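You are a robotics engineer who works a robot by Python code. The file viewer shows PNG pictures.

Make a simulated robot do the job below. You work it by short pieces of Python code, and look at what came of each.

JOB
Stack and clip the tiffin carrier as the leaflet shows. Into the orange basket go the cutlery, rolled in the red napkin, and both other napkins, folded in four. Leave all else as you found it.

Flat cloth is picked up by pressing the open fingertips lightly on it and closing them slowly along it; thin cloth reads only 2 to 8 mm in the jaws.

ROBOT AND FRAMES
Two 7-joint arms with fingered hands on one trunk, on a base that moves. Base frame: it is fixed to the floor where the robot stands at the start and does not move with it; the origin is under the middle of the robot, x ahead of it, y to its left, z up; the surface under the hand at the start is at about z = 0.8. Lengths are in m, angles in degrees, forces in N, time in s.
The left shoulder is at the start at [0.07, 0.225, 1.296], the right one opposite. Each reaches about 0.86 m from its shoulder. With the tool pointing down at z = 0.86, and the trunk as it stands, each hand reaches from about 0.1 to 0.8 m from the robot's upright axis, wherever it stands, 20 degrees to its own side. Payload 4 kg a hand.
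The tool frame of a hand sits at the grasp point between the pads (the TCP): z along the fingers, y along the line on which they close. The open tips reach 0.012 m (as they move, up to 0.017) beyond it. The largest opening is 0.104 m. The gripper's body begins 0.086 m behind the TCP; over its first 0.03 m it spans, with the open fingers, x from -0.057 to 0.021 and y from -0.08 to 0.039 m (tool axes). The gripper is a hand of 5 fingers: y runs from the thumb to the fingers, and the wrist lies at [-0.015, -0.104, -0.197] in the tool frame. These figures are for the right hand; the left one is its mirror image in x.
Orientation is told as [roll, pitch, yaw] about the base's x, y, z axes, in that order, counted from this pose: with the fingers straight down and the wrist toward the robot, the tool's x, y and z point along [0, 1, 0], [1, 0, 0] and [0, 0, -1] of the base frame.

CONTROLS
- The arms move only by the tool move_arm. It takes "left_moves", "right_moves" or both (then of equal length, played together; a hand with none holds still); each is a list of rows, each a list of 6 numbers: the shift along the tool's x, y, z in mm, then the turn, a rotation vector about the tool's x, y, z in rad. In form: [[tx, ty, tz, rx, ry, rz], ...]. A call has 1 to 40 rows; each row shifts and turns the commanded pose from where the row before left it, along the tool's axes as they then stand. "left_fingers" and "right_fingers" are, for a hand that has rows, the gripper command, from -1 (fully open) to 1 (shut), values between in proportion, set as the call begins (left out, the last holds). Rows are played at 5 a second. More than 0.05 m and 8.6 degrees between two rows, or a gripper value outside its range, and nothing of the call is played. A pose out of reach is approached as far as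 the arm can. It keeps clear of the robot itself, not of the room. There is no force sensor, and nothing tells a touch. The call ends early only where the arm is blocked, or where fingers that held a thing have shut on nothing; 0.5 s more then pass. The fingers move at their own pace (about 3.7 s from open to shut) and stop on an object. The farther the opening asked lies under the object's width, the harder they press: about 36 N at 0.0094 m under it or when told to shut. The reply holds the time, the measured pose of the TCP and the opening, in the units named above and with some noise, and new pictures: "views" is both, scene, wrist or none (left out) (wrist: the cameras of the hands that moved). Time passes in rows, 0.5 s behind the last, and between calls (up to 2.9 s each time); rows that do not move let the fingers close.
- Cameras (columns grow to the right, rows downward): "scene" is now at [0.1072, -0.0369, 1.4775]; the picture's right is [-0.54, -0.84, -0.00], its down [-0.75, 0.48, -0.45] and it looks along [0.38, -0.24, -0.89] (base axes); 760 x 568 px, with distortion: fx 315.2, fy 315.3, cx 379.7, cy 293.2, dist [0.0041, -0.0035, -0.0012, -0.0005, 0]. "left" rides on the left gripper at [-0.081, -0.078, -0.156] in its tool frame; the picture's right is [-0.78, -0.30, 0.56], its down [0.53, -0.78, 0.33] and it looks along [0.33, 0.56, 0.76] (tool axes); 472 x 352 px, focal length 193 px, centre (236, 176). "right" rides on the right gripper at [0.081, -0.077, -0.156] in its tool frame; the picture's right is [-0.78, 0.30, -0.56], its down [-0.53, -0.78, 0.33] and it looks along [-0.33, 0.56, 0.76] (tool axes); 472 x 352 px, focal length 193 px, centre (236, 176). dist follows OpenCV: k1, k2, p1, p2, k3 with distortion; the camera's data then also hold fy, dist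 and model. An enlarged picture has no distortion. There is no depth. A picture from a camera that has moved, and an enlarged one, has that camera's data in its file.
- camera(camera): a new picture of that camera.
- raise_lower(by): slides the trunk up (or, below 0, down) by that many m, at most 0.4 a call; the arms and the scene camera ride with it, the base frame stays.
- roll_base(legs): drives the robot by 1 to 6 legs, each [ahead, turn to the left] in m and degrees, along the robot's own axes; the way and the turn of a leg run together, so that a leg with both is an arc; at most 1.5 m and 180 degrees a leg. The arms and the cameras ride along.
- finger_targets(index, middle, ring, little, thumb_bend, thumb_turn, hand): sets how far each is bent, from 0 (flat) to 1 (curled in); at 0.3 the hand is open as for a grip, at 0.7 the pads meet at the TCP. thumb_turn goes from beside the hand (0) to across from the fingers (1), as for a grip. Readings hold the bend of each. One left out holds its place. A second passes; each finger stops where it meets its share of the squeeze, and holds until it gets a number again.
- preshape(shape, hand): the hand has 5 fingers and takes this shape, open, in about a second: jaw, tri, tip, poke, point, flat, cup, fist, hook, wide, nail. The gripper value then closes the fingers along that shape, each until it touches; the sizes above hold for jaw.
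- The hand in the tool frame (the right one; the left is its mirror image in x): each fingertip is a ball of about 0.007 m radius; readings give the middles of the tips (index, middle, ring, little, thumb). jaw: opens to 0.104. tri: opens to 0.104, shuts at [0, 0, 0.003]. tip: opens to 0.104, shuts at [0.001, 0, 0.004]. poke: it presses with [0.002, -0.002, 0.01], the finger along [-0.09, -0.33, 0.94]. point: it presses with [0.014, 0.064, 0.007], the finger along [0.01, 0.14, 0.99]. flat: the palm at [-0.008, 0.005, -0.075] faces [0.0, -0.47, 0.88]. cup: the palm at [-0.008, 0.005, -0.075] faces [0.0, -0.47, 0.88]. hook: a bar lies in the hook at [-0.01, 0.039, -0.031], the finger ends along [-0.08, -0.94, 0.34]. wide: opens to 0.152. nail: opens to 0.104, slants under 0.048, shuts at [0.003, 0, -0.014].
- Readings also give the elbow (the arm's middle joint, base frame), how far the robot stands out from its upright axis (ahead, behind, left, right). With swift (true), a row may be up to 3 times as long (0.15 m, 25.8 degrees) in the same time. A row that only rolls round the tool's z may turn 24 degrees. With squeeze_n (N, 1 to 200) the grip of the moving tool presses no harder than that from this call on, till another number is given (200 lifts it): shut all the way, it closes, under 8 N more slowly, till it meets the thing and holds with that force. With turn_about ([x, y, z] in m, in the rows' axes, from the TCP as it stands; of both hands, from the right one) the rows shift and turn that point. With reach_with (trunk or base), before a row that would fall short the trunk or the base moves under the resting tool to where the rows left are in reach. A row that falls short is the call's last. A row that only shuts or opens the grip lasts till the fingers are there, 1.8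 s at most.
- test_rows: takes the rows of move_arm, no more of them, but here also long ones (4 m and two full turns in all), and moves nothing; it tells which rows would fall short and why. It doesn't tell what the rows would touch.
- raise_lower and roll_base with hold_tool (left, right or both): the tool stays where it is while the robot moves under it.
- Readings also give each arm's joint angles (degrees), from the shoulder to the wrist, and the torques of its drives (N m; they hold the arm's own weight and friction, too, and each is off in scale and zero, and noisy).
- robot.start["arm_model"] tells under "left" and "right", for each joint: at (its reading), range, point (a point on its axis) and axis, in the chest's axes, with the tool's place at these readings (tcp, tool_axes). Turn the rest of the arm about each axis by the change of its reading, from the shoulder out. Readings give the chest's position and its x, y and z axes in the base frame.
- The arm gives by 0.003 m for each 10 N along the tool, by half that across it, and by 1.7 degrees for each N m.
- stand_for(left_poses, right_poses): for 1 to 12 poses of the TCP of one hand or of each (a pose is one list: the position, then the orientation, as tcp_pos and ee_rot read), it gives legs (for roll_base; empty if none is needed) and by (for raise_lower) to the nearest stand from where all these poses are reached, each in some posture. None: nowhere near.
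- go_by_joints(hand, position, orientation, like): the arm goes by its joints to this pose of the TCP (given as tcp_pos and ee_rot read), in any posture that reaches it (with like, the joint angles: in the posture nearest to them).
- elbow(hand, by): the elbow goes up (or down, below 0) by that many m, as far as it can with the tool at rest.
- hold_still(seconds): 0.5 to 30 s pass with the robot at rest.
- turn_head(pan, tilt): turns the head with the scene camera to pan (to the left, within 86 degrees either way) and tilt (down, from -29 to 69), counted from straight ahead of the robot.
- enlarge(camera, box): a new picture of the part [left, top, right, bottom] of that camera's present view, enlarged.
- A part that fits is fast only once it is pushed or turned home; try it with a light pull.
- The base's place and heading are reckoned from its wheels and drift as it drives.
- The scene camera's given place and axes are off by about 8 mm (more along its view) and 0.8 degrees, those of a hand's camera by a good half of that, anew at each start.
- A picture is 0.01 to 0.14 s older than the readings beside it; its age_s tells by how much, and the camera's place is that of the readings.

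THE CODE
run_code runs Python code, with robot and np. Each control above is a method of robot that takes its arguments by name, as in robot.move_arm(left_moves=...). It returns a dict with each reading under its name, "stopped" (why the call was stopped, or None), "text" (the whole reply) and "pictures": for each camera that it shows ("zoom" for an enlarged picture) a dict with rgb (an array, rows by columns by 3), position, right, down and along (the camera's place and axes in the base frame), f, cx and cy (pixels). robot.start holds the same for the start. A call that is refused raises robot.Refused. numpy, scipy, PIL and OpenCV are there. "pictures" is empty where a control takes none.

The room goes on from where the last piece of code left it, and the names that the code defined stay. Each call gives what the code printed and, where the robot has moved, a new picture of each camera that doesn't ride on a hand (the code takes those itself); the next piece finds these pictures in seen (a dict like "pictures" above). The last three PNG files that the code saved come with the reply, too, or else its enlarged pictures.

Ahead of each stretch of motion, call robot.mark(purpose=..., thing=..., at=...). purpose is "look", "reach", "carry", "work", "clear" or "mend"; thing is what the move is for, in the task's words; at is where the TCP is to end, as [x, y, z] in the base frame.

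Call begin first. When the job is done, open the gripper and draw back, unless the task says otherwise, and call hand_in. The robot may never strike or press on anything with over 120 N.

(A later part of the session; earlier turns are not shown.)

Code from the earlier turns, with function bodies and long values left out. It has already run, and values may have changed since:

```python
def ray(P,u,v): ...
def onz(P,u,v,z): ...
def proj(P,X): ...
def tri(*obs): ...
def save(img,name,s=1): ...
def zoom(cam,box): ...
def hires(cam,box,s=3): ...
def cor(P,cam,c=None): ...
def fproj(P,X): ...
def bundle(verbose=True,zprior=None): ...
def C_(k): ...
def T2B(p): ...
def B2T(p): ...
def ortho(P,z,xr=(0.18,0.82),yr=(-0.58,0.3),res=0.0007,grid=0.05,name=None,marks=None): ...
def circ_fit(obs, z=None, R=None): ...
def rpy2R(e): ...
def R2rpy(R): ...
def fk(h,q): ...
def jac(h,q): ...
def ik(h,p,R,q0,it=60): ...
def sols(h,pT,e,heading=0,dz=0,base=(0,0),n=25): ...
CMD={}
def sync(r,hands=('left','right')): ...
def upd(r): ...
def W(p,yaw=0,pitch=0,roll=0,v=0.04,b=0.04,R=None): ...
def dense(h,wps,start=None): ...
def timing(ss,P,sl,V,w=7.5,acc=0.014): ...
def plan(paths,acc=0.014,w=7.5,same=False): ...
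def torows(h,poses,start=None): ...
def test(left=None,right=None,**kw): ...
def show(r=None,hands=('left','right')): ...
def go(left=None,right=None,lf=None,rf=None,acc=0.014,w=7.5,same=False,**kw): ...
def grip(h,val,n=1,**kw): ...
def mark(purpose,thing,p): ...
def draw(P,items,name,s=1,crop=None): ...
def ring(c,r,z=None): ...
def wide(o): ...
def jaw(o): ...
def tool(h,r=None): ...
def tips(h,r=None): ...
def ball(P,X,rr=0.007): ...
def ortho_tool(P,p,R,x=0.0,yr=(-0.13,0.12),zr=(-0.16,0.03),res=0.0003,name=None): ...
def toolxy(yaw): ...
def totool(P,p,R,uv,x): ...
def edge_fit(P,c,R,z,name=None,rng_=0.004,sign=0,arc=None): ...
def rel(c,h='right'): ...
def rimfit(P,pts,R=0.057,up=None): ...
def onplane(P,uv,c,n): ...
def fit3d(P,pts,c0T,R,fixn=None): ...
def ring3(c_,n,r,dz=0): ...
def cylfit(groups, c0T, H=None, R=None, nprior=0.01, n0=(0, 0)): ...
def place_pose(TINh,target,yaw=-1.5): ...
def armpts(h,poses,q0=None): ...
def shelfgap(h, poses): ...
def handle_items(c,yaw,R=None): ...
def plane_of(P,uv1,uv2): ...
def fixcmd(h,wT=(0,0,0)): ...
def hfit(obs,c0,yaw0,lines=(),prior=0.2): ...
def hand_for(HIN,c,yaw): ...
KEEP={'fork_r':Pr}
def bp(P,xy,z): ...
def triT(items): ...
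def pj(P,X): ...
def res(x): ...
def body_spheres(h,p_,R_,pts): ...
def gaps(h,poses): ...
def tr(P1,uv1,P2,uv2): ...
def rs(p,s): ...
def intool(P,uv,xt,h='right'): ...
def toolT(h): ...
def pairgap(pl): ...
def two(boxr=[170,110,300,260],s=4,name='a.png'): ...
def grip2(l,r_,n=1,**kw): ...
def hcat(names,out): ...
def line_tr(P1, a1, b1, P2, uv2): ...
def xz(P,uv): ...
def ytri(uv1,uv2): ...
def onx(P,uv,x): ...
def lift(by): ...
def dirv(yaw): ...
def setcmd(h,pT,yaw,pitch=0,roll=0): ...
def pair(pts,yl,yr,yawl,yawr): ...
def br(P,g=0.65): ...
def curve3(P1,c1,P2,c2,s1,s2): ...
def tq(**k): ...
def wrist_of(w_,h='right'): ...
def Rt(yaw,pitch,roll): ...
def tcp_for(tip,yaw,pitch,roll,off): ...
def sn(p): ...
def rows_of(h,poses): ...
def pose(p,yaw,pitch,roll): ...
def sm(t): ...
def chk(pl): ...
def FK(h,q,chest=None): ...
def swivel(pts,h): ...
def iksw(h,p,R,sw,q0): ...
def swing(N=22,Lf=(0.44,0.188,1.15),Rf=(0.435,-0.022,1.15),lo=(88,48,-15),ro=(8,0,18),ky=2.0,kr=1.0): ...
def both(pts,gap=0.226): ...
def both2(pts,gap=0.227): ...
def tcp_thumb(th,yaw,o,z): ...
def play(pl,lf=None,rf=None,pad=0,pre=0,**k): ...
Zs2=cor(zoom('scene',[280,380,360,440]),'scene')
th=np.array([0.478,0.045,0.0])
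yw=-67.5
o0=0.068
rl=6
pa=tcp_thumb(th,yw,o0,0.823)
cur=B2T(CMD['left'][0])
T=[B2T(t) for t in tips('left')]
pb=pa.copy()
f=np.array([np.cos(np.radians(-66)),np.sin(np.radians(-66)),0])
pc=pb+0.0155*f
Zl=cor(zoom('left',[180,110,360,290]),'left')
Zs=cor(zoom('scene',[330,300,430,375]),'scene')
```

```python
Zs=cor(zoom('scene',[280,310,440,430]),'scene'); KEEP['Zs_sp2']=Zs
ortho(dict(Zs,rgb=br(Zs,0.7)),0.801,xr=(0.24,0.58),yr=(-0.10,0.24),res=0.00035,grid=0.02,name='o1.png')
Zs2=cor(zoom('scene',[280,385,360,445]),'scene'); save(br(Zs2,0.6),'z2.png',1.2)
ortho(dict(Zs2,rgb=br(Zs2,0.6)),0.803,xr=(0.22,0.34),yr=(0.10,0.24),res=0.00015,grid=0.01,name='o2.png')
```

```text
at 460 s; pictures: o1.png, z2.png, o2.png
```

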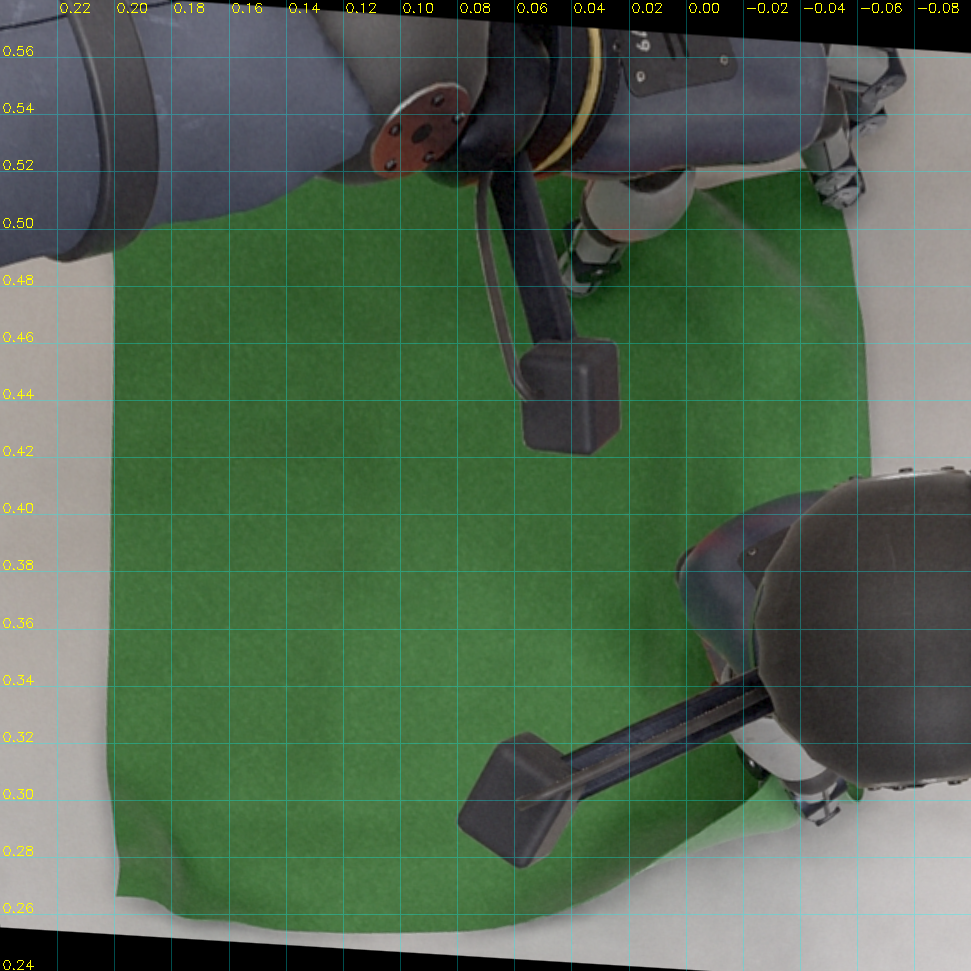

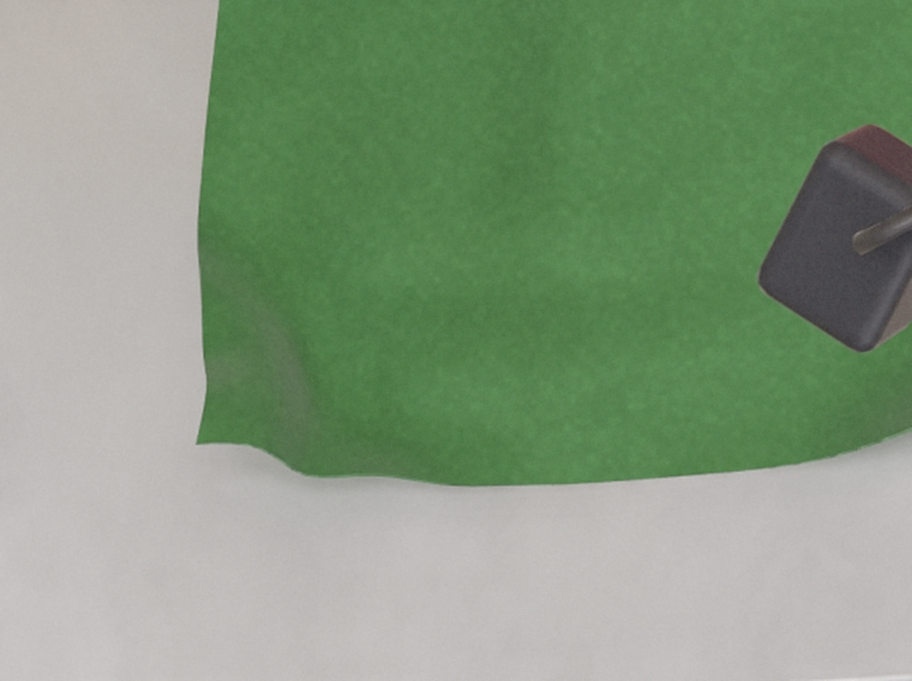

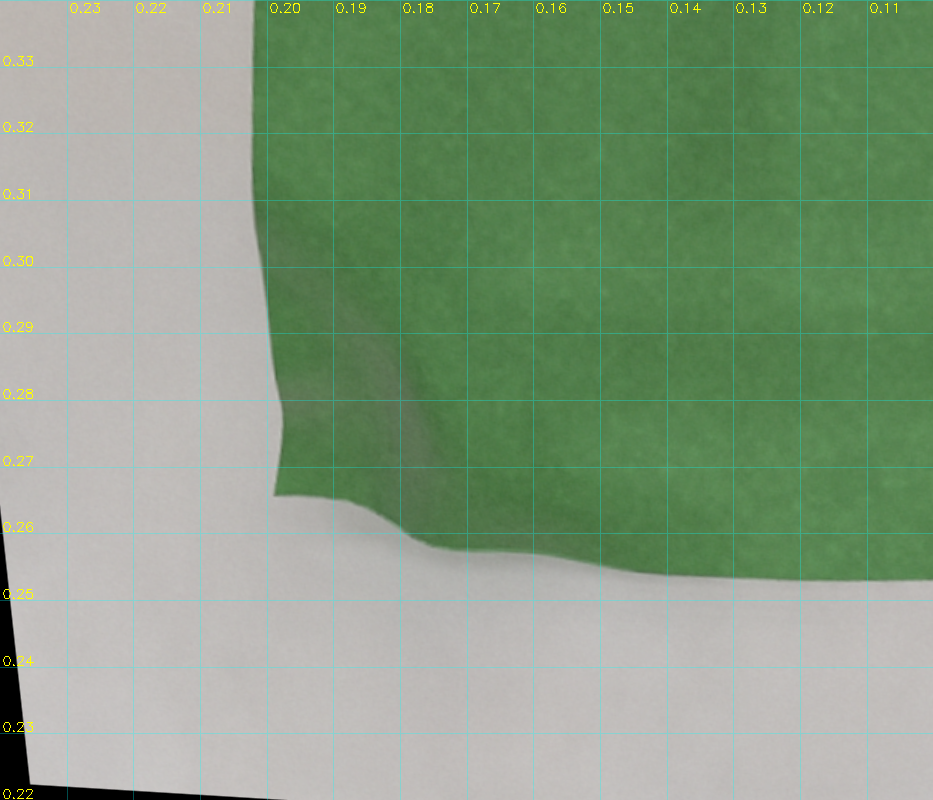

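```python
cur=B2T(CMD['left'][0]); yg=-22; og=0.03
thg=np.array([0.2455,0.190,0.0]); pg=tcp_thumb(thg,yg,og,0.845); print(pg)
pp=[W(cur+np.array([0,0.003,0.03]),-66,0,4,v=0.015,b=0.02),W((0.44,0.15,0.875),-52,0,0,v=0.04,b=0.06),W((0.29,0.19,0.87),-28,0,0,v=0.035,b=0.025),W(pg,yg,0,0,v=0.02)]
pl=plan({'left':pp}); print(len(pl['left'])); chk(pl); print(pairgap({'left':pl['left'],'right':[CMD['right']]*len(pl['left'])}))
pl2=plan({'left':pp+[W(pg-np.array([0,0,0.033]),yg,0,0,v=0.02)]}); chk(pl2)
```

```text
[0.2664 0.1816 0.845 ]
14
left max step 40.1 5.8 {'carrier': (0.299, 'knuckle'), 'shelf': (0.136, 'forearm'), 'wall': (0.245, 'knuckle'), 'table': (0.051, 'knuckle')}
['every row is in reach']
(np.float64(0.023), 'cam', 'hand', 0)
left max step 39.0 5.5 {'carrier': (0.299, 'knuckle'), 'shelf': (0.136, 'forearm'), 'wall': (0.245, 'knuckle'), 'table': (0.045, 'knuckle')}
['every row is in reach']
at 460 s; pictures: scene
```

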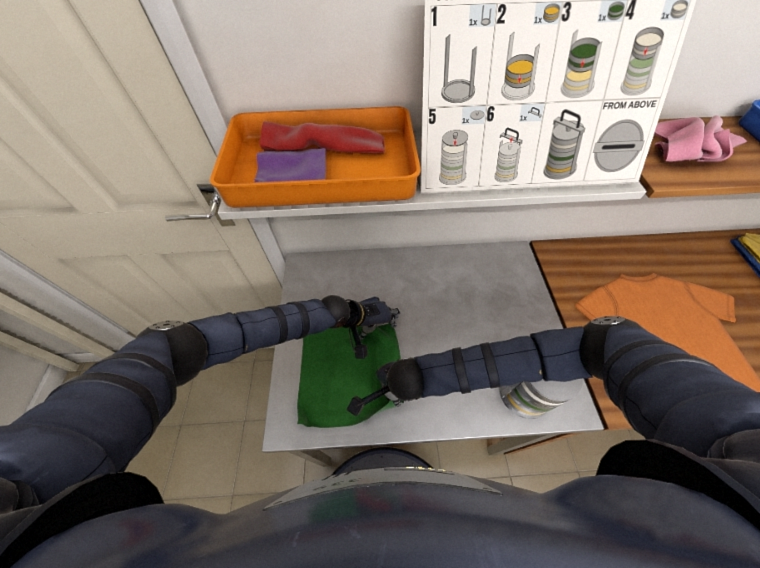

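```python
mark('reach','green napkin',(pg[0],pg[1],0.812))
r=go(left=[W(cur+np.array([0.002,0.004,0.018]),-66,0,3,v=0.012)])
pp=[W((0.455,0.15,0.872),-54,0,0,v=0.04,b=0.06),W((0.30,0.205,0.87),-30,0,0,v=0.035,b=0.03),W(pg,yg,0,0,v=0.018)]
pl=plan({'left':pp}); chk(pl); print([pairgap({'left':[a],'right':[CMD['right']]})[0] for a in pl['left']])
r=play(pl,lf=jaw(og))
print(np.round([B2T(t) for t in tips('left')],4))
Zl=cor(zoom('left',[200,160,360,320]),'left'); save(br(Zl,0.7),'z.png',2)
Zs=cor(zoom('scene',[280,310,440,430]),'scene'); KEEP['Zs_sp3']=Zs
ortho(dict(Zs,rgb=br(Zs,0.7)),0.801,xr=(0.24,0.58),yr=(-0.10,0.24),res=0.00035,grid=0.02,name='o1.png')
```

```text
left T [ 0.5028 -0.004   0.8279] rpy [  2.9   0.  -65.7] err mm [ 0.6 -0.5 -0.8] w 0.095 q [48.6, 17.4, -95.5, 63.6, 65.6, -21.7, -14.8] elb [0.31 0.3  1.2 ]
t 461.5 chest z 1.4099 stopped None
left max step 38.6 5.4 {'carrier': (0.309, 'knuckle'), 'shelf': (0.136, 'forearm'), 'wall': (0.243, 'knuckle'), 'table': (0.063, 'knuckle')}
['every row is in reach']
[np.float64(0.041), np.float64(0.054), np.float64(0.077), np.float64(0.084), np.float64(0.093), np.float64(0.097), np.float64(0.091), np.float64(0.087), np.float64(0.089), np.float64(0.096), np.float64(0.096), np.float64(0.092), np.float64(0.087), np.float64(0.086)]
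left T [0.2657 0.1803 0.8438] rpy [ -0.1  -0.4 -21.8] err mm [-0.6 -1.3 -1.2] w 0.0297 q [-15.2, 49.2, -51.2, 113.9, -18.5, -39.3, 58.9] elb [0.03 0.46 1.19]
t 464.7 chest z 1.4092 stopped None
[[0.2829 0.1632 0.8403]
 [0.2898 0.1799 0.8398]
 [0.2684 0.2058 0.8985]
 [0.2716 0.2174 0.9059]
 [0.2453 0.1889 0.8416]]
at 465 s; pictures: scene, z.png, o1.png
```

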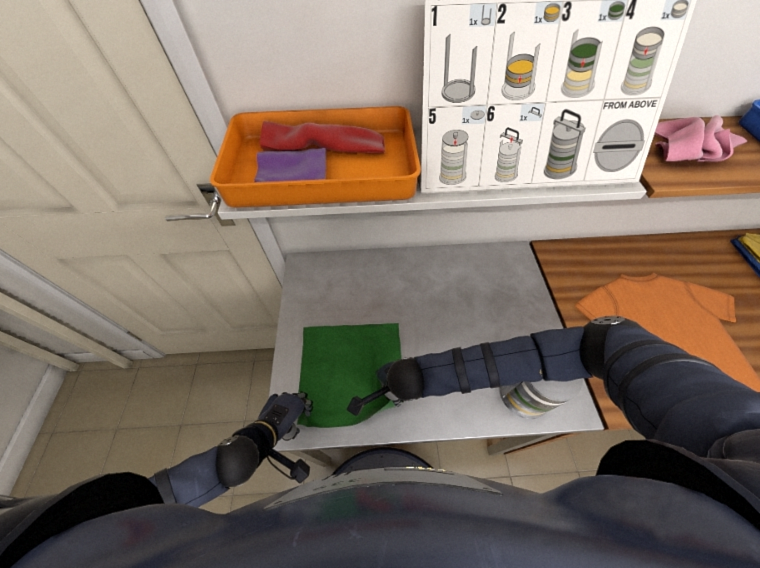

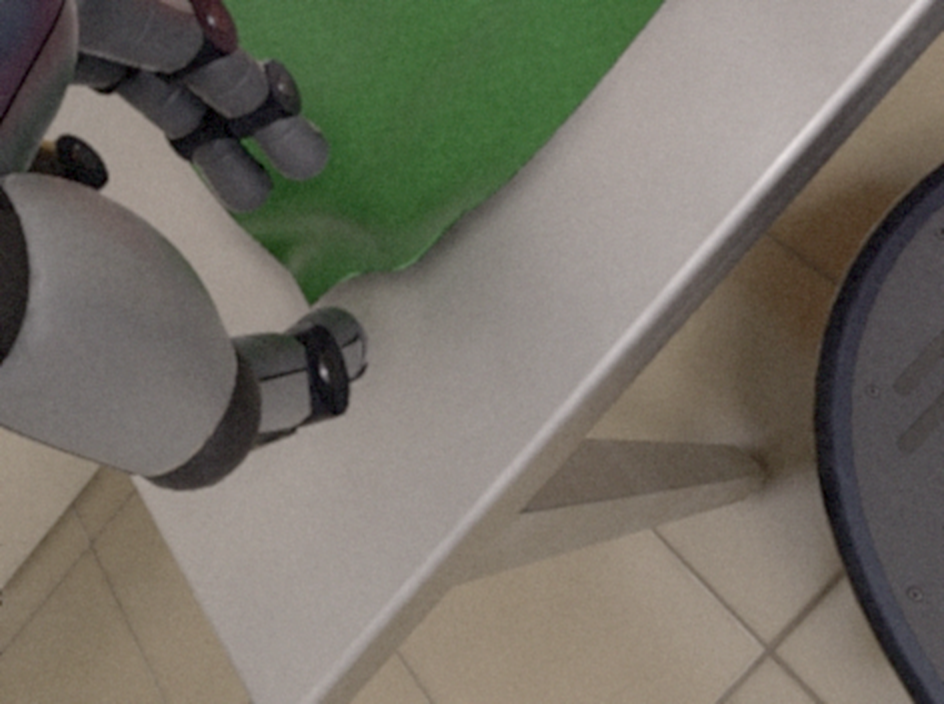

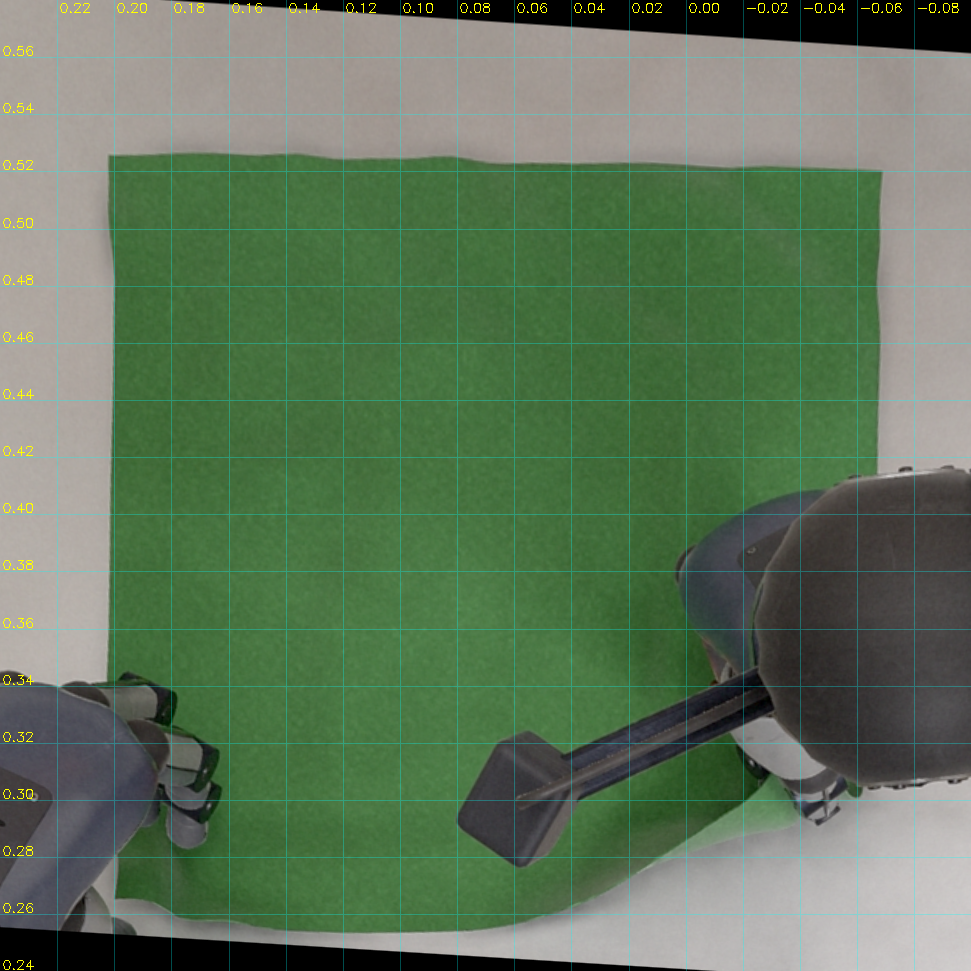

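```python
print('tip',tr(Zs2,(197/1.2,444/1.2),Zl,(311/2,305/2)))
ne=curve3(Zs2,[(225,443),(255,447),(280,460),(305,474),(350,476),(400,479),(450,486)],Zl,[(311,305),(330,290),(352,275),(380,271),(412,264),(435,242),(462,215),(500,187),(540,148)],1.2,2)
```

```text
tip (array([0.2608, 0.1922, 0.8294]), np.float64(0.2))
(225, 443) [0.2613 0.1873 0.8259] 0.1 [331. 289.]
(255, 447) [0.2606 0.1817 0.8233] 0.1 [353. 275.]
(280, 460) [0.2588 0.1776 0.8176] 0.1 [380. 271.]
(305, 474) [0.2564 0.173  0.8141] 0.1 [405. 265.]
(350, 476) [0.256  0.1642 0.8107] 0.1 [436. 241.]
(400, 479) [0.2548 0.1538 0.8106] 0.1 [467. 211.]
(450, 486) [0.2532 0.1438 0.8084] 0.2 [501. 186.]
at 465 s; pictures: none, as the robot has not moved
```

```python
f=np.array([np.cos(np.radians(yg)),np.sin(np.radians(yg)),0])
pg1=pg+np.array([-0.0035,0.0035,0]); pg1[2]=0.813
r=go(left=[W(pg1,yg,-1.3,0,v=0.01)])
print(np.round([B2T(t) for t in tips('left')],4))
Zl=cor(zoom('left',[200,160,320,280]),'left'); save(br(Zl,0.7),'z0.png',1.5)
r=go(left=[W(pg1+0.014*f+np.array([0,0,0.0005]),yg,-1.3,0,v=0.0027)],lf=1,squeeze_n=10,pad=2)
print(np.round([B2T(t) for t in tips('left')],4))
Zl=cor(zoom('left',[200,160,320,280]),'left'); save(br(Zl,0.7),'z.png',2)
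Zs=cor(zoom('scene',[280,385,360,445]),'scene'); save(br(Zs,0.6),'z2.png',1.2)
```

```text
left T [0.2621 0.1835 0.8124] rpy [ -0.3  -1.4 -21.8] err mm [-0.8 -1.6 -0.6] w 0.03 q [-17.0, 45.9, -49.6, 106.8, -23.7, -33.2, 61.2] elb [0.01 0.45 1.18]
t 465.9 chest z 1.4093 stopped None
[[0.2793 0.1663 0.8093]
 [0.2862 0.183  0.8088]
 [0.264  0.2095 0.8669]
 [0.267  0.2211 0.8742]
 [0.2417 0.192  0.8099]]
left T [0.2758 0.1788 0.8132] rpy [ -0.3  -1.5 -21.8] err mm [-0.1 -1.  -0.3] w 0.0 q [-14.4, 45.2, -50.6, 106.3, -21.1, -34.0, 59.5] elb [0.02 0.45 1.17]
t 468.1 chest z 1.4092 stopped None
[[0.2728 0.1711 0.8096]
 [0.2811 0.1851 0.8081]
 [0.2773 0.205  0.8695]
 [0.2808 0.2175 0.8758]
 [0.27   0.1816 0.8089]]
at 469 s; pictures: scene, z0.png, z.png, z2.png
```

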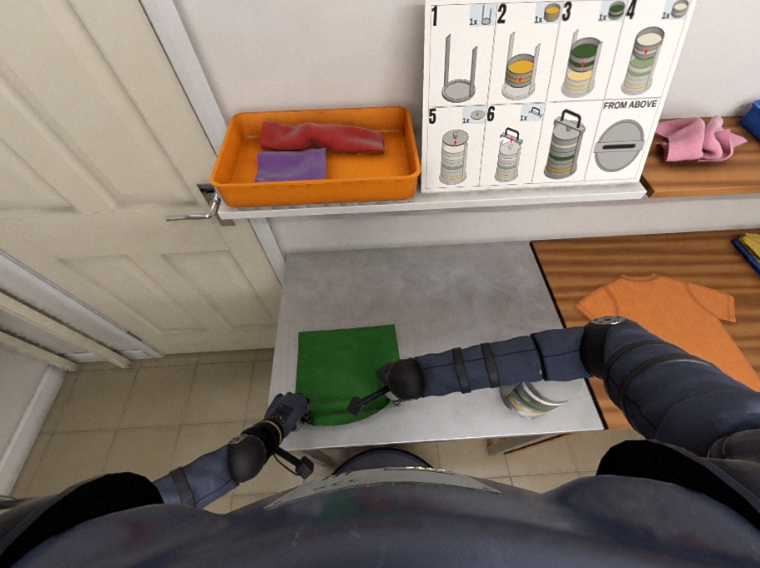

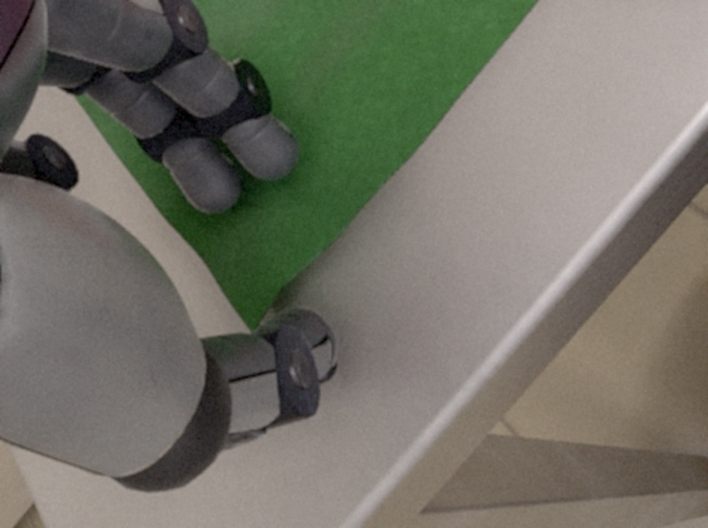

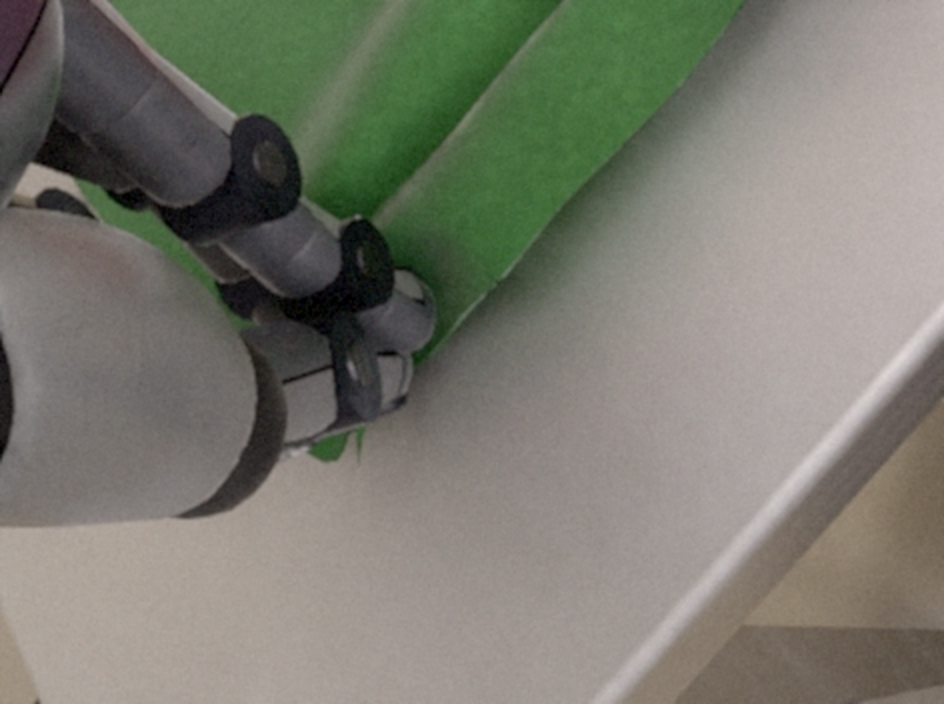

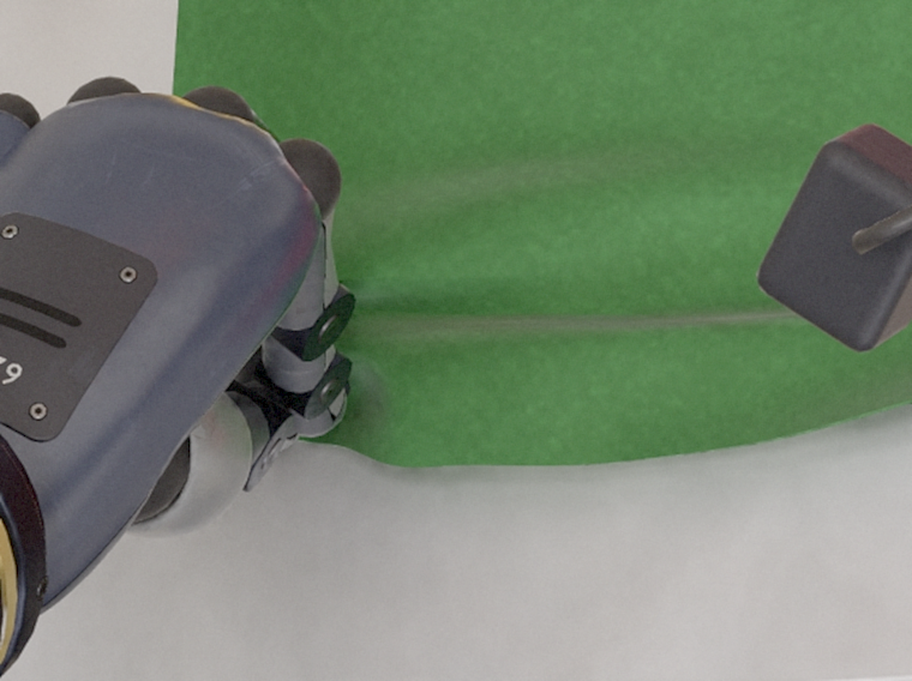

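```python
cur=B2T(CMD['left'][0])
r=go(left=[W(cur+np.array([0.002,-0.002,0.02]),yg,-1.3,0,v=0.008)])
print(np.round([B2T(t) for t in tips('left')],4))
Zl=cor(zoom('left',[200,160,320,280]),'left'); save(br(Zl,0.7),'z.png',2)
Zs=cor(zoom('scene',[280,385,360,445]),'scene'); save(br(Zs,0.6),'z2.png',1.2)
```

```text
left T [0.2776 0.1768 0.8319] rpy [ -0.3  -1.4 -21.8] err mm [-0.3 -1.  -1.6] w 0.0 q [-14.2, 46.9, -50.6, 110.4, -19.0, -36.8, 58.3] elb [0.03 0.46 1.18]
t 469.9 chest z 1.4092 stopped None
[[0.2746 0.1691 0.8283]
 [0.2822 0.184  0.8273]
 [0.2813 0.2021 0.8968]
 [0.2842 0.2145 0.9027]
 [0.2718 0.1796 0.8276]]
at 472 s; pictures: scene, z.png, z2.png
```

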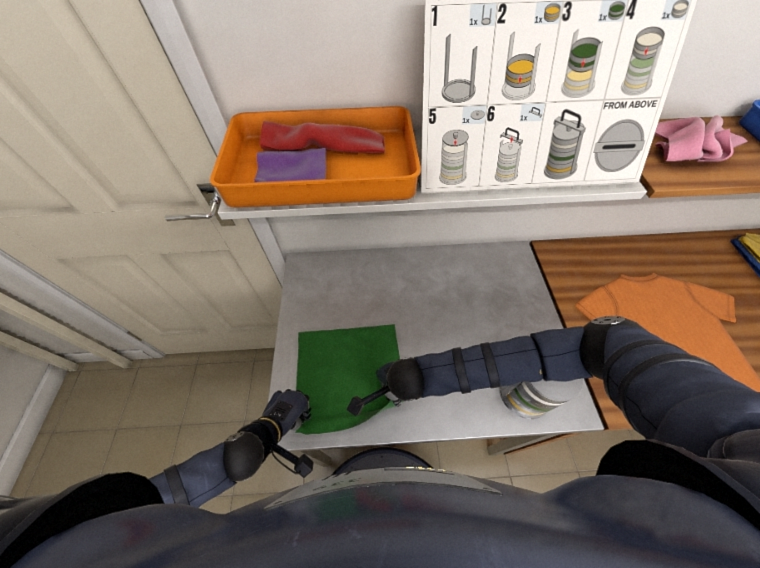

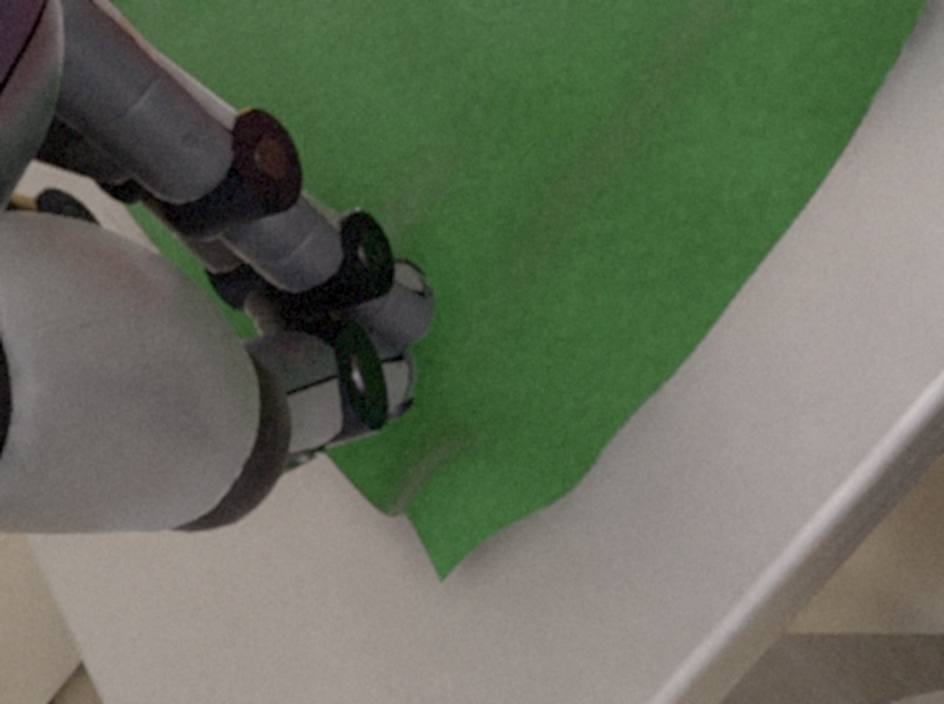

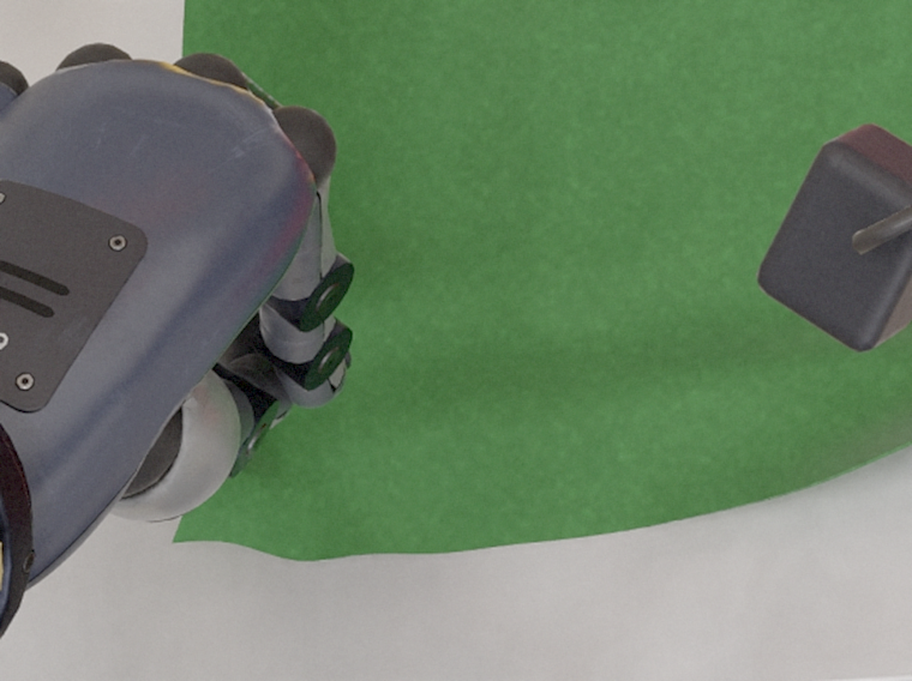

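```python
print('tip',tr(Zs,(173/1.2,542/1.2),Zl,(443/2,581/2)))
ne=curve3(Zs,[(200,541),(230,543),(265,553),(300,561),(350,556),(420,553),(500,546)],Zl,[(443,581),(465,555),(495,535),(535,512),(575,490),(600,455),(630,415),(690,358),(740,295),(790,225)],1.2,2)
print('table edge',[np.round(B2T(onz(Zl,u/2,v/2,0.799)),4) for u,v in [(660,700),(800,538),(940,380)]])
Zw=cor(zoom('scene',[260,310,440,455]),'scene'); ortho(dict(Zw,rgb=br(Zw,0.7)),0.801,xr=(0.19,0.56),yr=(-0.10,0.29),res=0.0004,grid=0.02,name='o1.png')
```

```text
tip (array([0.2453, 0.1997, 0.8128]), np.float64(0.1))
(200, 541) [0.245  0.194  0.8135] 0.1 [464. 556.]
(230, 543) [0.245  0.1888 0.8089] 0.0 [498. 533.]
(265, 553) [0.2427 0.1815 0.8086] 0.0 [536. 511.]
(300, 561) [0.2411 0.1747 0.8063] 0.1 [576. 489.]
(350, 556) [0.2411 0.164  0.8084] 0.1 [613. 437.]
(420, 553) [0.2411 0.1498 0.8065] 0.0 [676. 372.]
(500, 546) [0.2415 0.1334 0.8056] 0.1 [742. 293.]
table edge [array([0.2135, 0.1892, 0.799 ]), array([0.2139, 0.1565, 0.799 ]), array([0.2139, 0.1254, 0.799 ])]
at 474 s; pictures: o1.png
```

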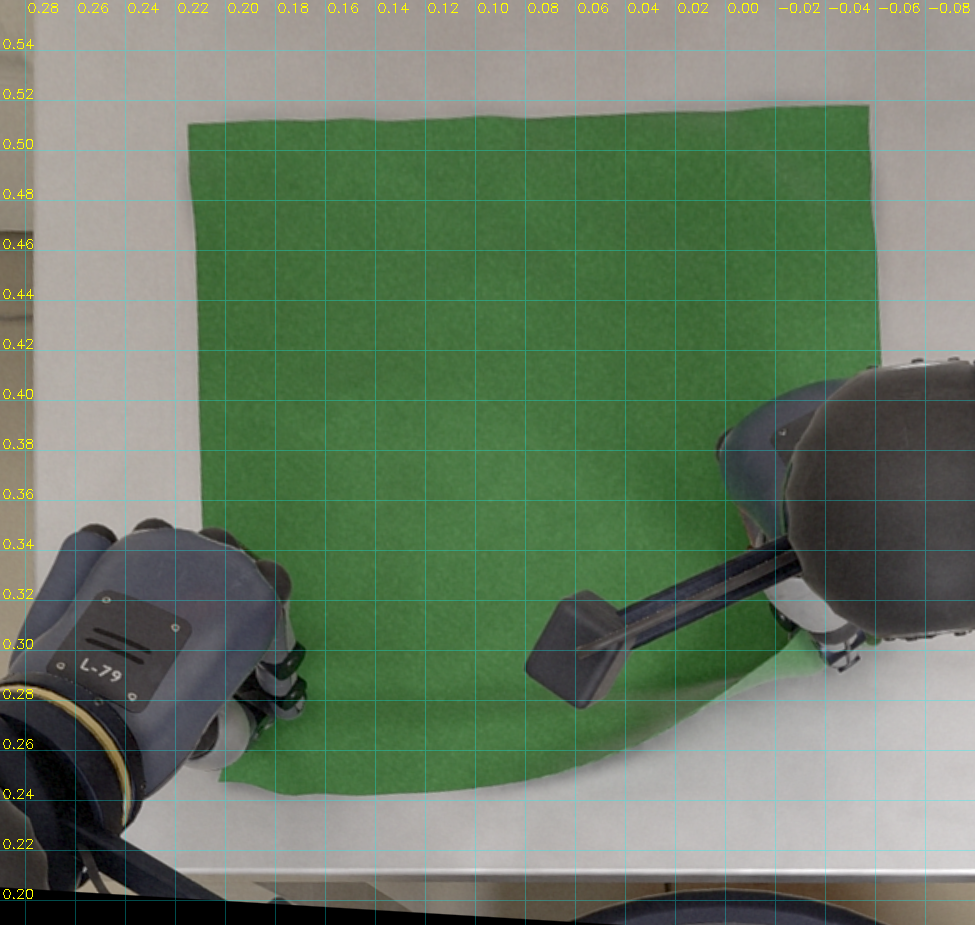

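```python
yg=-8; og=0.046
thg=np.array([0.2305,0.190,0.0]); pg=tcp_thumb(thg,yg,og,0.829); print(pg)
pp=[W((B2T(CMD['left'][0])+pg)/2+np.array([0,0,0.006]),-15,-1.7,0,v=0.003,b=0.005),W(pg,yg,-2.1,0,v=0.003)]
pl=plan({'left':pp}); chk(pl); print(pairgap({'left':pl['left'],'right':[CMD['right']]*len(pl['left'])}))
mark('mend','green napkin',(pg[0],pg[1],0.812))
r=play(pl,lf=jaw(og))
print(np.round([B2T(t) for t in tips('left')],4))
Zl=cor(zoom('left',[200,160,340,300]),'left'); save(br(Zl,0.7),'z.png',2)
```

```text
[0.2607 0.1858 0.829 ]
left max step 2.8 2.1 {'carrier': (0.413, 'cam'), 'shelf': (0.342, 'hand'), 'wall': (0.475, 'knuckle'), 'table': (0.063, 'knuckle')}
['every row is in reach']
(np.float64(0.074), 'cam', 'cam', 7)
left T [0.2603 0.1846 0.8273] rpy [-0.  -2.1 -7.8] err mm [-0.4 -1.1 -1.7] w 0.0455 q [-23.2, 41.1, -44.3, 110.7, -30.7, -43.5, 69.9] elb [-0.02  0.43  1.17]
t 477.9 chest z 1.4093 stopped None
[[0.2888 0.1725 0.8247]
 [0.2914 0.1885 0.8245]
 [0.2554 0.2107 0.8822]
 [0.2549 0.2228 0.8893]
 [0.2298 0.1892 0.8236]]
at 478 s; pictures: scene, z.png
```

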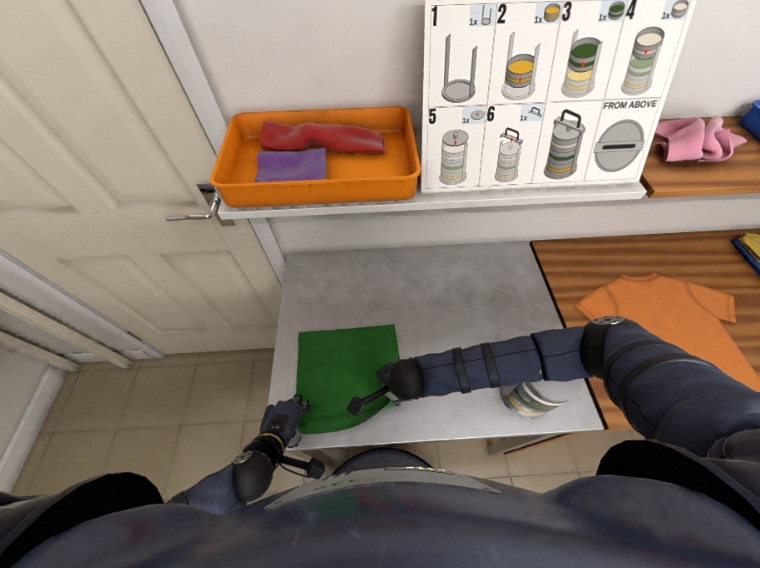

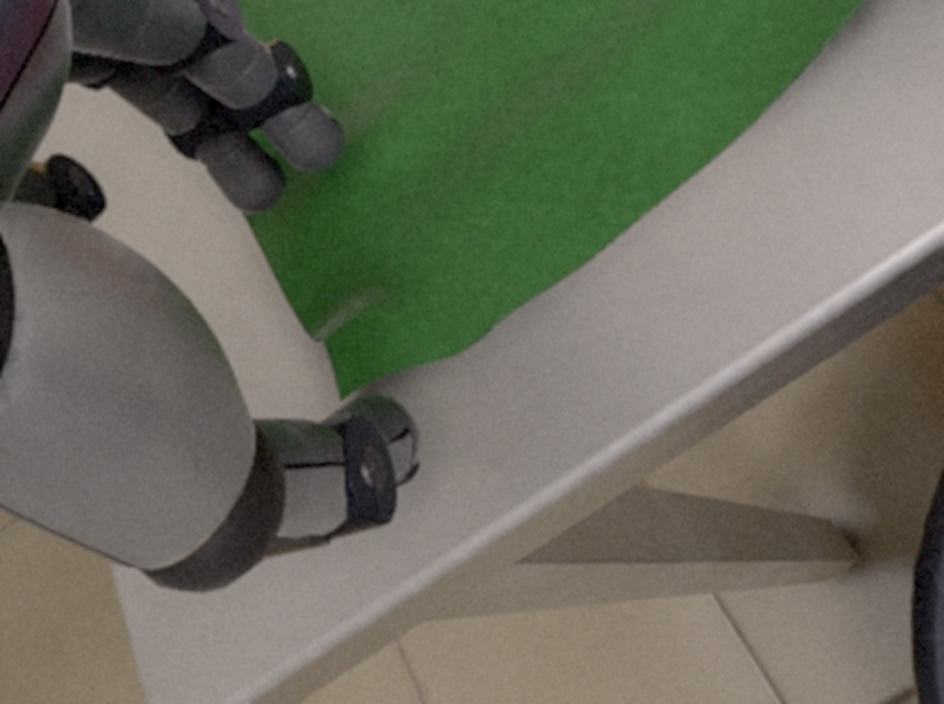

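```python
f=np.array([np.cos(np.radians(yg)),np.sin(np.radians(yg)),0])
pg1=pg+np.array([0.0005,0.003,0]); pg1[2]=0.8125
r=go(left=[W(pg1,yg,-2.1,0,v=0.007)])
print(np.round([B2T(t) for t in tips('left')],4))
Zl=cor(zoom('left',[200,160,340,300]),'left'); save(br(Zl,0.7),'z0.png',1.5)
r=go(left=[W(pg1+0.023*f+np.array([0,0,0.0003]),yg,-2.1,0,v=0.0027)],lf=1,squeeze_n=10,pad=2)
print(np.round([B2T(t) for t in tips('left')],4))
Zl=cor(zoom('left',[200,160,320,280]),'left'); save(br(Zl,0.7),'z.png',2)
Zs=cor(zoom('scene',[280,385,360,445]),'scene'); save(br(Zs,0.6),'z2.png',1.2)
```

```text
left T [0.2611 0.1872 0.8127] rpy [-0.1 -2.1 -7.8] err mm [-0.1 -1.5  0.2] w 0.046 q [-22.8, 39.9, -44.0, 107.3, -31.6, -41.1, 70.7] elb [-0.02  0.43  1.16]
t 479.0 chest z 1.4094 stopped None
[[0.2897 0.1752 0.8101]
 [0.2923 0.1911 0.8099]
 [0.2562 0.2135 0.8676]
 [0.2557 0.2255 0.8746]
 [0.2299 0.1917 0.8085]]
left T [0.2832 0.184  0.8129] rpy [-0.  -2.1 -7.8] err mm [-0.8 -1.5  0.1] w 0.0 q [-19.1, 39.2, -44.6, 106.2, -27.6, -41.7, 68.0] elb [-0.    0.42  1.16]
t 481.6 chest z 1.4093 stopped None
[[0.2826 0.1745 0.808 ]
 [0.2855 0.1934 0.8088]
 [0.2774 0.2099 0.8713]
 [0.2779 0.2213 0.8775]
 [0.2713 0.1856 0.8084]]
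at 482 s; pictures: scene, z0.png, z.png, z2.png
```

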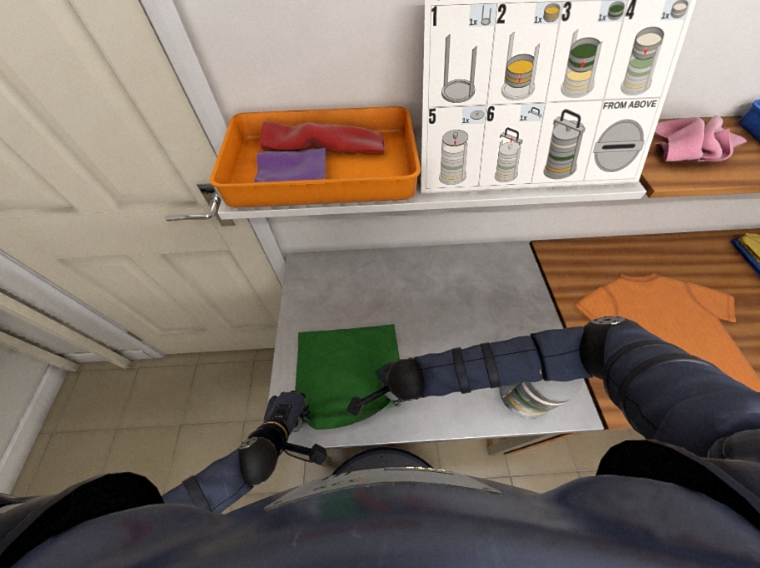

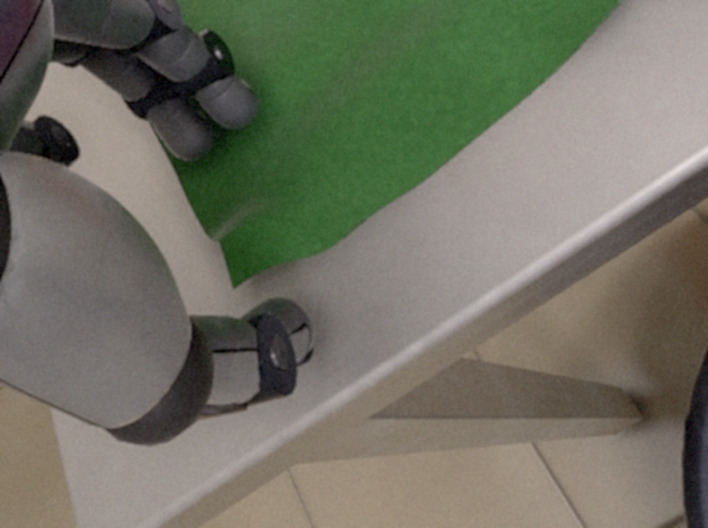

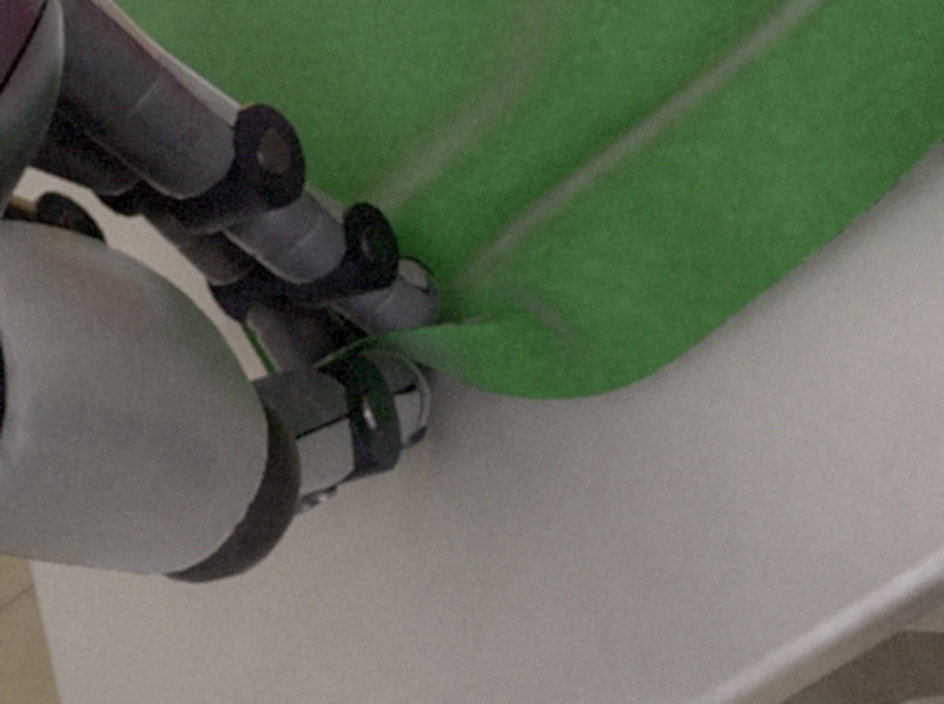

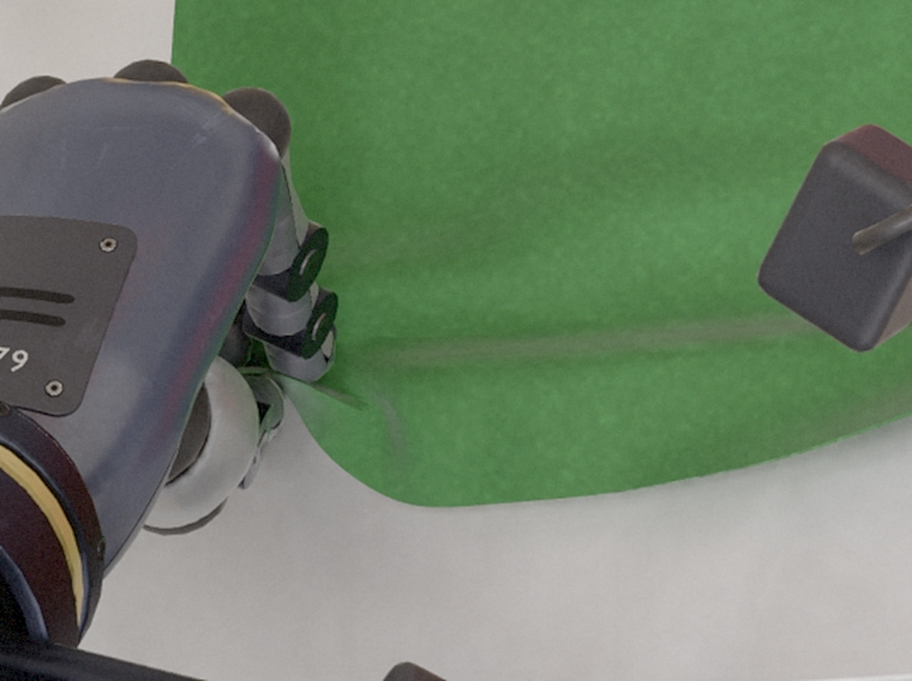

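```python
Zw=cor(zoom('scene',[270,305,430,425]),'scene'); ortho(dict(Zw,rgb=br(Zw,0.7)),0.801,xr=(0.26,0.56),yr=(-0.10,0.26),res=0.0004,grid=0.02,name='o1.png')
Lc=B2T(CMD['left'][0]); Rc=B2T(CMD['right'][0]); print(Lc,Rc)
L=[W((0.30,0.186,0.845),-10,3,0,v=0.012,b=0.02),W((0.365,0.188,0.885),-14,10,0,v=0.016,b=0.04),W((0.445,0.190,0.852),-15,18,0,v=0.014)]
Rr=[W((0.305,-0.0415,0.862),21,22,-2,v=0.012,b=0.02),W((0.38,-0.0415,0.90),19,21,0,v=0.016,b=0.04),W((0.47,-0.041,0.856),17,20,2,v=0.014)]
pl=plan({'left':L,'right':Rr},same=True); print(len(pl['left'])); chk(pl)
print([round(float(np.linalg.norm(a[0]-b[0])),3) for a,b in zip(pl['left'],pl['right'])])
```

```text
[0.284  0.1856 0.8128] [ 0.3    -0.0415  0.844 ]
16
left max step 14.8 1.8 {'carrier': (0.401, 'cam'), 'shelf': (0.148, 'forearm'), 'wall': (0.292, 'hand'), 'table': (0.052, 'knuckle')}
right max step 15.9 0.7 {'carrier': (0.074, 'forearm'), 'shelf': (0.117, 'forearm'), 'wall': (0.263, 'hand'), 'table': (0.064, 'knuckle')}
(np.float64(0.05), 'cam', 'cam', 15)
['every row is in reach']
[0.229, 0.229, 0.228, 0.228, 0.229, 0.229, 0.23, 0.23, 0.231, 0.231, 0.231, 0.231, 0.232, 0.232, 0.232, 0.232]
at 482 s; pictures: scene, o1.png
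```

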